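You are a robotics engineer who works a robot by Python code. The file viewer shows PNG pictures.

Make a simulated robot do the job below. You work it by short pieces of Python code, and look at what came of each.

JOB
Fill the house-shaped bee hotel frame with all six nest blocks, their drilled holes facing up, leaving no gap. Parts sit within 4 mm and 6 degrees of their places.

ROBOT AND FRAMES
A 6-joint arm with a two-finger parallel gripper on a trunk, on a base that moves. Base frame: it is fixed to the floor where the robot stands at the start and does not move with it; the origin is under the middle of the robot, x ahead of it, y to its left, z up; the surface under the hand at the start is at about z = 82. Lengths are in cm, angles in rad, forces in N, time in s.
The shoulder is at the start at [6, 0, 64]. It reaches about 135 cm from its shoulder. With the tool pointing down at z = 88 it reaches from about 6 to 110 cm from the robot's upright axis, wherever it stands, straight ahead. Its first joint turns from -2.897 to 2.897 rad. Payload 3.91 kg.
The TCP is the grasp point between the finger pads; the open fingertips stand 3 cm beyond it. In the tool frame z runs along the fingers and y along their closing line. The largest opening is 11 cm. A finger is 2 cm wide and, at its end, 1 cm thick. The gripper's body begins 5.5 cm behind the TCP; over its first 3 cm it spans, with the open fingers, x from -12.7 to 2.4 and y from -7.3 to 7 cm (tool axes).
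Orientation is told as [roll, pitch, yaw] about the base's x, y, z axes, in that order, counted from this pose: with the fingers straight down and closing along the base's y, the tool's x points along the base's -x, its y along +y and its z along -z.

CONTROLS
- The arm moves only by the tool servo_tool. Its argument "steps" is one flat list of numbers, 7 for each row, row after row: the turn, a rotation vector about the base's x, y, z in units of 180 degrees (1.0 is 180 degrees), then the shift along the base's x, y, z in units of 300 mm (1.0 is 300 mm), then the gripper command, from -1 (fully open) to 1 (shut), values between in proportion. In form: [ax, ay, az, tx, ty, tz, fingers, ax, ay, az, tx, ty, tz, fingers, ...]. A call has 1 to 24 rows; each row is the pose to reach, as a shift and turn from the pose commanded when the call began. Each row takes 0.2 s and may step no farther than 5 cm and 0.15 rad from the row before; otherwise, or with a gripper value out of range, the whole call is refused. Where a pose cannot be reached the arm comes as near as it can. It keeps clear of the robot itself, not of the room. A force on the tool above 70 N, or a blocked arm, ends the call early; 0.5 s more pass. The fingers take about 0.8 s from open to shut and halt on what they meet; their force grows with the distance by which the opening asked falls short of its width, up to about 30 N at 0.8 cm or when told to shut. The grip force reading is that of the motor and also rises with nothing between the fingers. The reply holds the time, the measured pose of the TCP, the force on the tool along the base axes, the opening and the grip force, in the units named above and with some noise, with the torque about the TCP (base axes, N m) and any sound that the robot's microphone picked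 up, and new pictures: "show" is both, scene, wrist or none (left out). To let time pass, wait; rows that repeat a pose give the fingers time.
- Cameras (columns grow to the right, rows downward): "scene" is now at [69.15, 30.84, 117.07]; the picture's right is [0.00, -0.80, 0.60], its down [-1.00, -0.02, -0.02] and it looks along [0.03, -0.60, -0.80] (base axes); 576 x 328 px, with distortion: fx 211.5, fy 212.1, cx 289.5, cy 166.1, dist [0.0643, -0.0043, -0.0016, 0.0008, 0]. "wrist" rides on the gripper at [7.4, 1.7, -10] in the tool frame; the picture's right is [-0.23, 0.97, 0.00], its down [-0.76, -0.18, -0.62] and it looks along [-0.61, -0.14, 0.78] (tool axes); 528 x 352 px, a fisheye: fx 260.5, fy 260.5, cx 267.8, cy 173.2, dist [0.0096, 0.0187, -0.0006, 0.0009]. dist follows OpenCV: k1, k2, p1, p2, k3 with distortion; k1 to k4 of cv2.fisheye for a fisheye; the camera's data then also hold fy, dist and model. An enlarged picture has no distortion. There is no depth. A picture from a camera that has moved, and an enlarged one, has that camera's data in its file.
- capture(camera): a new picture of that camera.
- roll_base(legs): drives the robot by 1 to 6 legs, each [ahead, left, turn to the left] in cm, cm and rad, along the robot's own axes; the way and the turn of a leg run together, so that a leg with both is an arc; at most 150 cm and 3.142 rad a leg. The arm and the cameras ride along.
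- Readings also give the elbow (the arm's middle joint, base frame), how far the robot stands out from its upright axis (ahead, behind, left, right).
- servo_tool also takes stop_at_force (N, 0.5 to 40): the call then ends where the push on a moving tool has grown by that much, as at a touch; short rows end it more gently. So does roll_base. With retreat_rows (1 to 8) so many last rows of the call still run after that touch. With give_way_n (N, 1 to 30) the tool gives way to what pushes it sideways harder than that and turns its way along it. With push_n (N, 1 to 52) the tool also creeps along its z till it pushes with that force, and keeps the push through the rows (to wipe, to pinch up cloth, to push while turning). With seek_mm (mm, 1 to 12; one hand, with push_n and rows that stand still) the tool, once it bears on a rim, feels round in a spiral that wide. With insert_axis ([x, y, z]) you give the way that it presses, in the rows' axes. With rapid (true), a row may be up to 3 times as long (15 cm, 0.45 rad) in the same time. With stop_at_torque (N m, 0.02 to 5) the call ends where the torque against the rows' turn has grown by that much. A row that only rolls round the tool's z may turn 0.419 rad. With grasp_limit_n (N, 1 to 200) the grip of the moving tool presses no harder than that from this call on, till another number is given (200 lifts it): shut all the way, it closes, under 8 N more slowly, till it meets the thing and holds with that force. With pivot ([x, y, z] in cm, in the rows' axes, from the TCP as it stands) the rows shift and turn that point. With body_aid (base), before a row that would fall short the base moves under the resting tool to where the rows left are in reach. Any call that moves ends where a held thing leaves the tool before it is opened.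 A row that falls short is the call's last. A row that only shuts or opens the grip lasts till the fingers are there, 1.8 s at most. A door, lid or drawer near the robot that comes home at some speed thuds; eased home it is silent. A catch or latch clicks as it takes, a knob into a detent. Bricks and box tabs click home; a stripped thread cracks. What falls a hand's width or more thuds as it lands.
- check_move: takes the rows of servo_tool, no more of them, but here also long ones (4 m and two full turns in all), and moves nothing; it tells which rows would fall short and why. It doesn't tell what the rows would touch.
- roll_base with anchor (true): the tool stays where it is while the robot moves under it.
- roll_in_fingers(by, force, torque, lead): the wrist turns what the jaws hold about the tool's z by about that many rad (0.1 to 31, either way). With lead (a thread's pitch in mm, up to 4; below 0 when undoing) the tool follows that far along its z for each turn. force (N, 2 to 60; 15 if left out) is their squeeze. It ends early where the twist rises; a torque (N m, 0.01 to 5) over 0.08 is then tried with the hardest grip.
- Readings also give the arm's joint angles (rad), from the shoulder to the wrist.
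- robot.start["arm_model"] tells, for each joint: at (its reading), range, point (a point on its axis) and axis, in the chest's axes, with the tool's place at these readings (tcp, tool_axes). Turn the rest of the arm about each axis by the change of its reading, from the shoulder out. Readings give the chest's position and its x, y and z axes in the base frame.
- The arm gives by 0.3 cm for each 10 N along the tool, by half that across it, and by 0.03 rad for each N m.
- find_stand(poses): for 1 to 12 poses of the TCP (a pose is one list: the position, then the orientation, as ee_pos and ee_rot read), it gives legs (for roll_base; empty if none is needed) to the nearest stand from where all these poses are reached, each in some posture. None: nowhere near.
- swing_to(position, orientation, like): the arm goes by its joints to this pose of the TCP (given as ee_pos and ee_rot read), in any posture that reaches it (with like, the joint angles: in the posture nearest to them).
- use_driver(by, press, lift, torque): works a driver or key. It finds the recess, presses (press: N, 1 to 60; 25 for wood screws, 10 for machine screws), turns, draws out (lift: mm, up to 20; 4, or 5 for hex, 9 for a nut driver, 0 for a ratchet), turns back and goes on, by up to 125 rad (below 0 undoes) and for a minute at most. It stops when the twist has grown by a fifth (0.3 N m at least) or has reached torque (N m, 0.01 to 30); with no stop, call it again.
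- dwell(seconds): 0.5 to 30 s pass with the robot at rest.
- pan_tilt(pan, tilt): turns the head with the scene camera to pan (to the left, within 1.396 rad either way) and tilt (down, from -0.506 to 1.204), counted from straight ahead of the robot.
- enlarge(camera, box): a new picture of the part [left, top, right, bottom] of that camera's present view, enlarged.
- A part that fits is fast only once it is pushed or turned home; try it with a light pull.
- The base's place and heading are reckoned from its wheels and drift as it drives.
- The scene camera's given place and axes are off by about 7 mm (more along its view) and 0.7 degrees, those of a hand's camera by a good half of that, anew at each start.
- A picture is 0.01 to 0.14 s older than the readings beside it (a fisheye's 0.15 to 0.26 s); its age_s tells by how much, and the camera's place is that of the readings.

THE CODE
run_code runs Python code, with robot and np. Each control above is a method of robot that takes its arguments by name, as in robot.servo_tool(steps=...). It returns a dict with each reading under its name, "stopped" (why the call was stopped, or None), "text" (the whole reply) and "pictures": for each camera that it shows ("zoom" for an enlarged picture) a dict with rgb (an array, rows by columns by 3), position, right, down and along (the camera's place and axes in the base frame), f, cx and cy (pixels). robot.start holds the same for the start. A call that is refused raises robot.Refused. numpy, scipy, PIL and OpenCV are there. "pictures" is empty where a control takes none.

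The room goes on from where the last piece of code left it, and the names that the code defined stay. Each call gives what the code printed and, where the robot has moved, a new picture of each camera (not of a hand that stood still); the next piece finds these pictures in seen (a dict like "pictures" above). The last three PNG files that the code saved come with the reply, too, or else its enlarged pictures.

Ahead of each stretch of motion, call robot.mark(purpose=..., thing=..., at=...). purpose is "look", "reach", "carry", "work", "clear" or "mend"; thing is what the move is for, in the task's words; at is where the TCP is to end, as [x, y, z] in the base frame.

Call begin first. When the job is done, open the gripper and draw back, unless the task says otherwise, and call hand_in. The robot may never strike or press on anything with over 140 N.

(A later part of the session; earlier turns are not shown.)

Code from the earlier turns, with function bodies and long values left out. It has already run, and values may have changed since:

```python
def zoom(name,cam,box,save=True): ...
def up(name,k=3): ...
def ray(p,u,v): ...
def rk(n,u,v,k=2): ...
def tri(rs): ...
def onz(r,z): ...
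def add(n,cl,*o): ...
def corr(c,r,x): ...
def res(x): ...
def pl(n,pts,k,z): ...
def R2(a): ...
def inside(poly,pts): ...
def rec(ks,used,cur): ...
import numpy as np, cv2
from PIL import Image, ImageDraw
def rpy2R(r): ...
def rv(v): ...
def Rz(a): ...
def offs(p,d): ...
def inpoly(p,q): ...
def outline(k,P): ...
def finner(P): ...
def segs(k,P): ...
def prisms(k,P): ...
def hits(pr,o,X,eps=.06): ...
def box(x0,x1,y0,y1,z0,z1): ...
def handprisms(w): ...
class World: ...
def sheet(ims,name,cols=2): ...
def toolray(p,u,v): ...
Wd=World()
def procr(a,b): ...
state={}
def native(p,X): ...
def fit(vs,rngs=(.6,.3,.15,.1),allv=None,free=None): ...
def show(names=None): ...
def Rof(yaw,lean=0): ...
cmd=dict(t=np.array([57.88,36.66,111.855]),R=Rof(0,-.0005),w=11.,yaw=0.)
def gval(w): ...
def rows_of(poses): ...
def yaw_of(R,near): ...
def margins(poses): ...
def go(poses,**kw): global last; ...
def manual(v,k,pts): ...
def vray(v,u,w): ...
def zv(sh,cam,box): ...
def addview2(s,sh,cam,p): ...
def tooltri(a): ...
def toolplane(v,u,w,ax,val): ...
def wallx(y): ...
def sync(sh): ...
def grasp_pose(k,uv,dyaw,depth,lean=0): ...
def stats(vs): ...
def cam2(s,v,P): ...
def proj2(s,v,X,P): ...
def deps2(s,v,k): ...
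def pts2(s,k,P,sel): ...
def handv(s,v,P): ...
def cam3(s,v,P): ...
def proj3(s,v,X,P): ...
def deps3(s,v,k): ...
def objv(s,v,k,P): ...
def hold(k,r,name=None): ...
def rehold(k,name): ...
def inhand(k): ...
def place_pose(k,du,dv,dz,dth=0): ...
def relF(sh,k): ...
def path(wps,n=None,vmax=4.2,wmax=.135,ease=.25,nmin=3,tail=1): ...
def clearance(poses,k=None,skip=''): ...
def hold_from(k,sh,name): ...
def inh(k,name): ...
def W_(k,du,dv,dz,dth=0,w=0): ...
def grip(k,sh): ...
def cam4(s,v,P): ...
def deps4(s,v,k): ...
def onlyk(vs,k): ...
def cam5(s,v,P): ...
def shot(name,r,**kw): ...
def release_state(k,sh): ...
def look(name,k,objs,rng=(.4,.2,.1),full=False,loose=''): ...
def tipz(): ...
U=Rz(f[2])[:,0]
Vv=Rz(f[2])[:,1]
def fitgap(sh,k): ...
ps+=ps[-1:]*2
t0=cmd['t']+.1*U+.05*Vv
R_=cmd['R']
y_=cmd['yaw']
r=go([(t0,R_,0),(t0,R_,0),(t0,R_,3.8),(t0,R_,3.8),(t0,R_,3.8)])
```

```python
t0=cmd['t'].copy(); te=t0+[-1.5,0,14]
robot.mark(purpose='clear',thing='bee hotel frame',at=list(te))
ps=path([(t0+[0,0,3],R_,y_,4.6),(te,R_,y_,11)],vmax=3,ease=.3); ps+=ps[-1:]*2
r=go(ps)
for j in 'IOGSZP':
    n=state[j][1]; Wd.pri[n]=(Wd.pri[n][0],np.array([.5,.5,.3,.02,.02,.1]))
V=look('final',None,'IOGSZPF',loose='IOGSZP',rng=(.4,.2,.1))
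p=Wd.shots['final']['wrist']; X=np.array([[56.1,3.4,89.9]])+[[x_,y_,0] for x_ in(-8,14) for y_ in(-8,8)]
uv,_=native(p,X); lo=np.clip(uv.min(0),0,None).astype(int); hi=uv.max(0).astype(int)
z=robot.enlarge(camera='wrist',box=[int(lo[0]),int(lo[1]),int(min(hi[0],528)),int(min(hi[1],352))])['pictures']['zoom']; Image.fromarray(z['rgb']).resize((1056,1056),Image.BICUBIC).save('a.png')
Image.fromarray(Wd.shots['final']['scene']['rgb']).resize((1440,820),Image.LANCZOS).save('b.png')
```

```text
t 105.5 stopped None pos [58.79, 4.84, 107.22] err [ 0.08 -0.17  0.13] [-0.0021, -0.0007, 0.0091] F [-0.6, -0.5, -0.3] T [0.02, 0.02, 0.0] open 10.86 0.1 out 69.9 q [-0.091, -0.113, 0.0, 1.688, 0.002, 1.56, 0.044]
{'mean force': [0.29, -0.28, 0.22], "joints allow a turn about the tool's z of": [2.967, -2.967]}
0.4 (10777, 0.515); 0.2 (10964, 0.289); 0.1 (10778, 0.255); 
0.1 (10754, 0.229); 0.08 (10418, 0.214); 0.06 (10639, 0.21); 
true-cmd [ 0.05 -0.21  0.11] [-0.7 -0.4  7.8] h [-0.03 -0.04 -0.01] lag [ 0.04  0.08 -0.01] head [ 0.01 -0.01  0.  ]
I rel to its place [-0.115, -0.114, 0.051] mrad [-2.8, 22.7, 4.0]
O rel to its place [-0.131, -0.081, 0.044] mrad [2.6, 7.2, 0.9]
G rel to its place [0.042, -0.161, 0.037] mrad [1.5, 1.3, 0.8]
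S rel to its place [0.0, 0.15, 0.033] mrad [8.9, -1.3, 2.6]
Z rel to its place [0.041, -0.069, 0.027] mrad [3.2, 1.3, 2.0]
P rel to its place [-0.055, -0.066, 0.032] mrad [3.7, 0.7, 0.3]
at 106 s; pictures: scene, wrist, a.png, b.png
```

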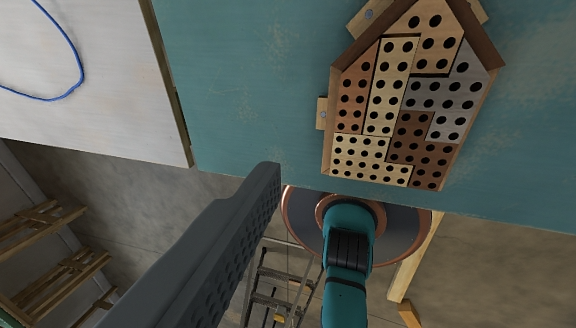

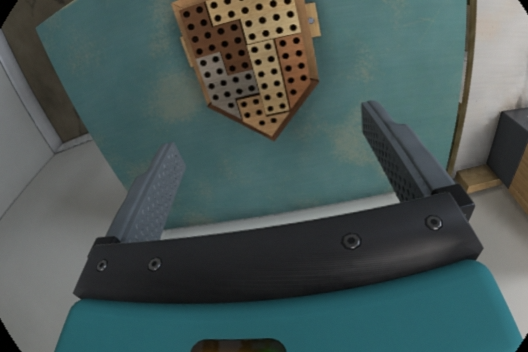

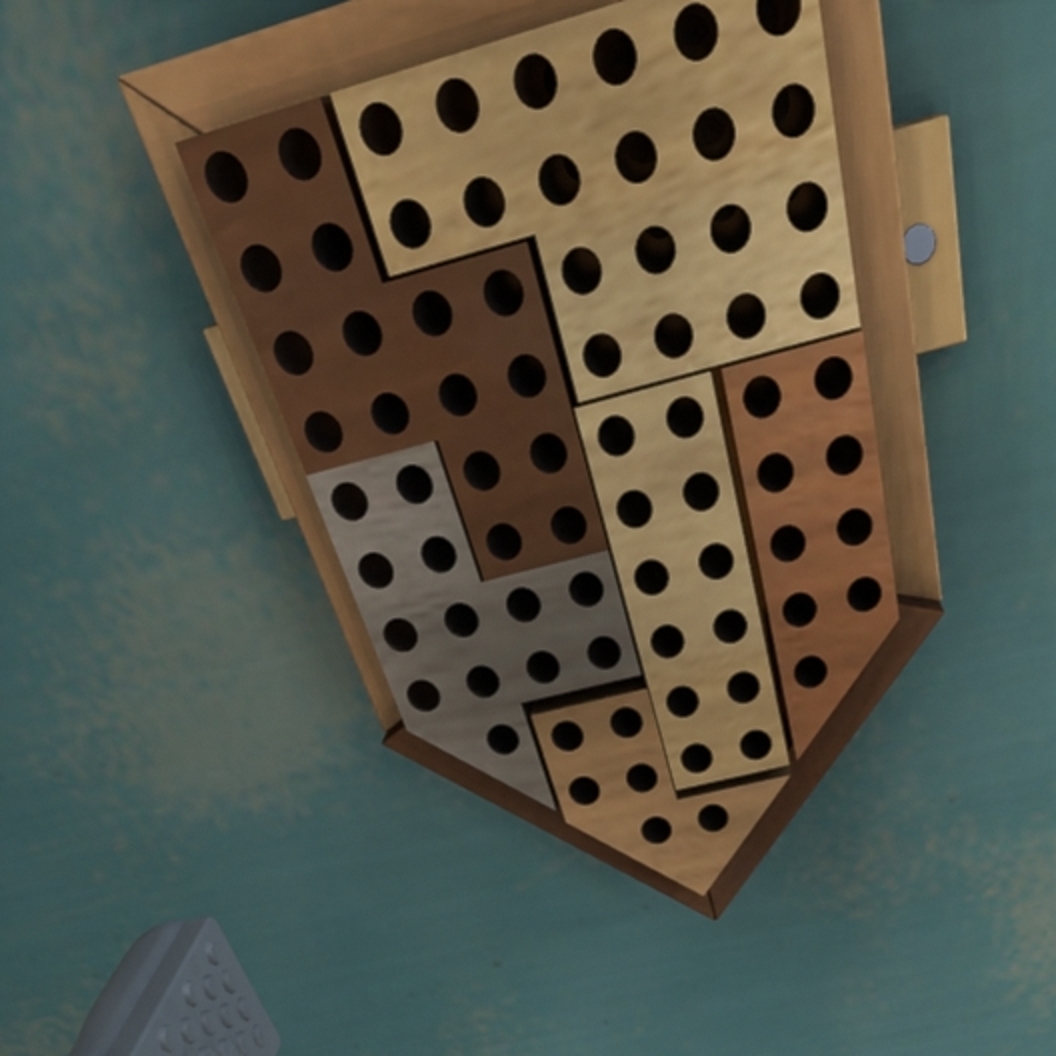

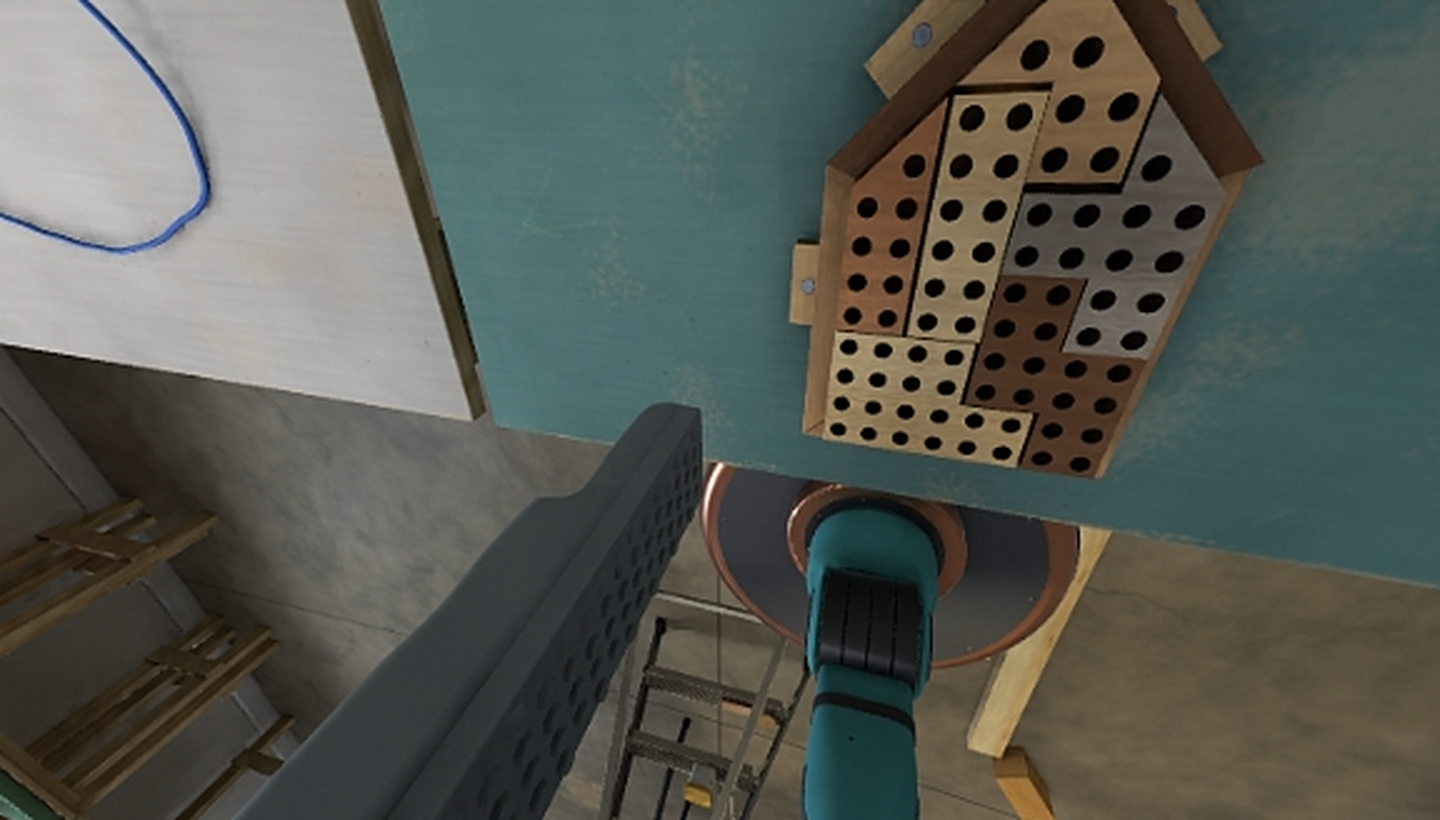

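Request:
hand_in()

```text
Handed in.
```

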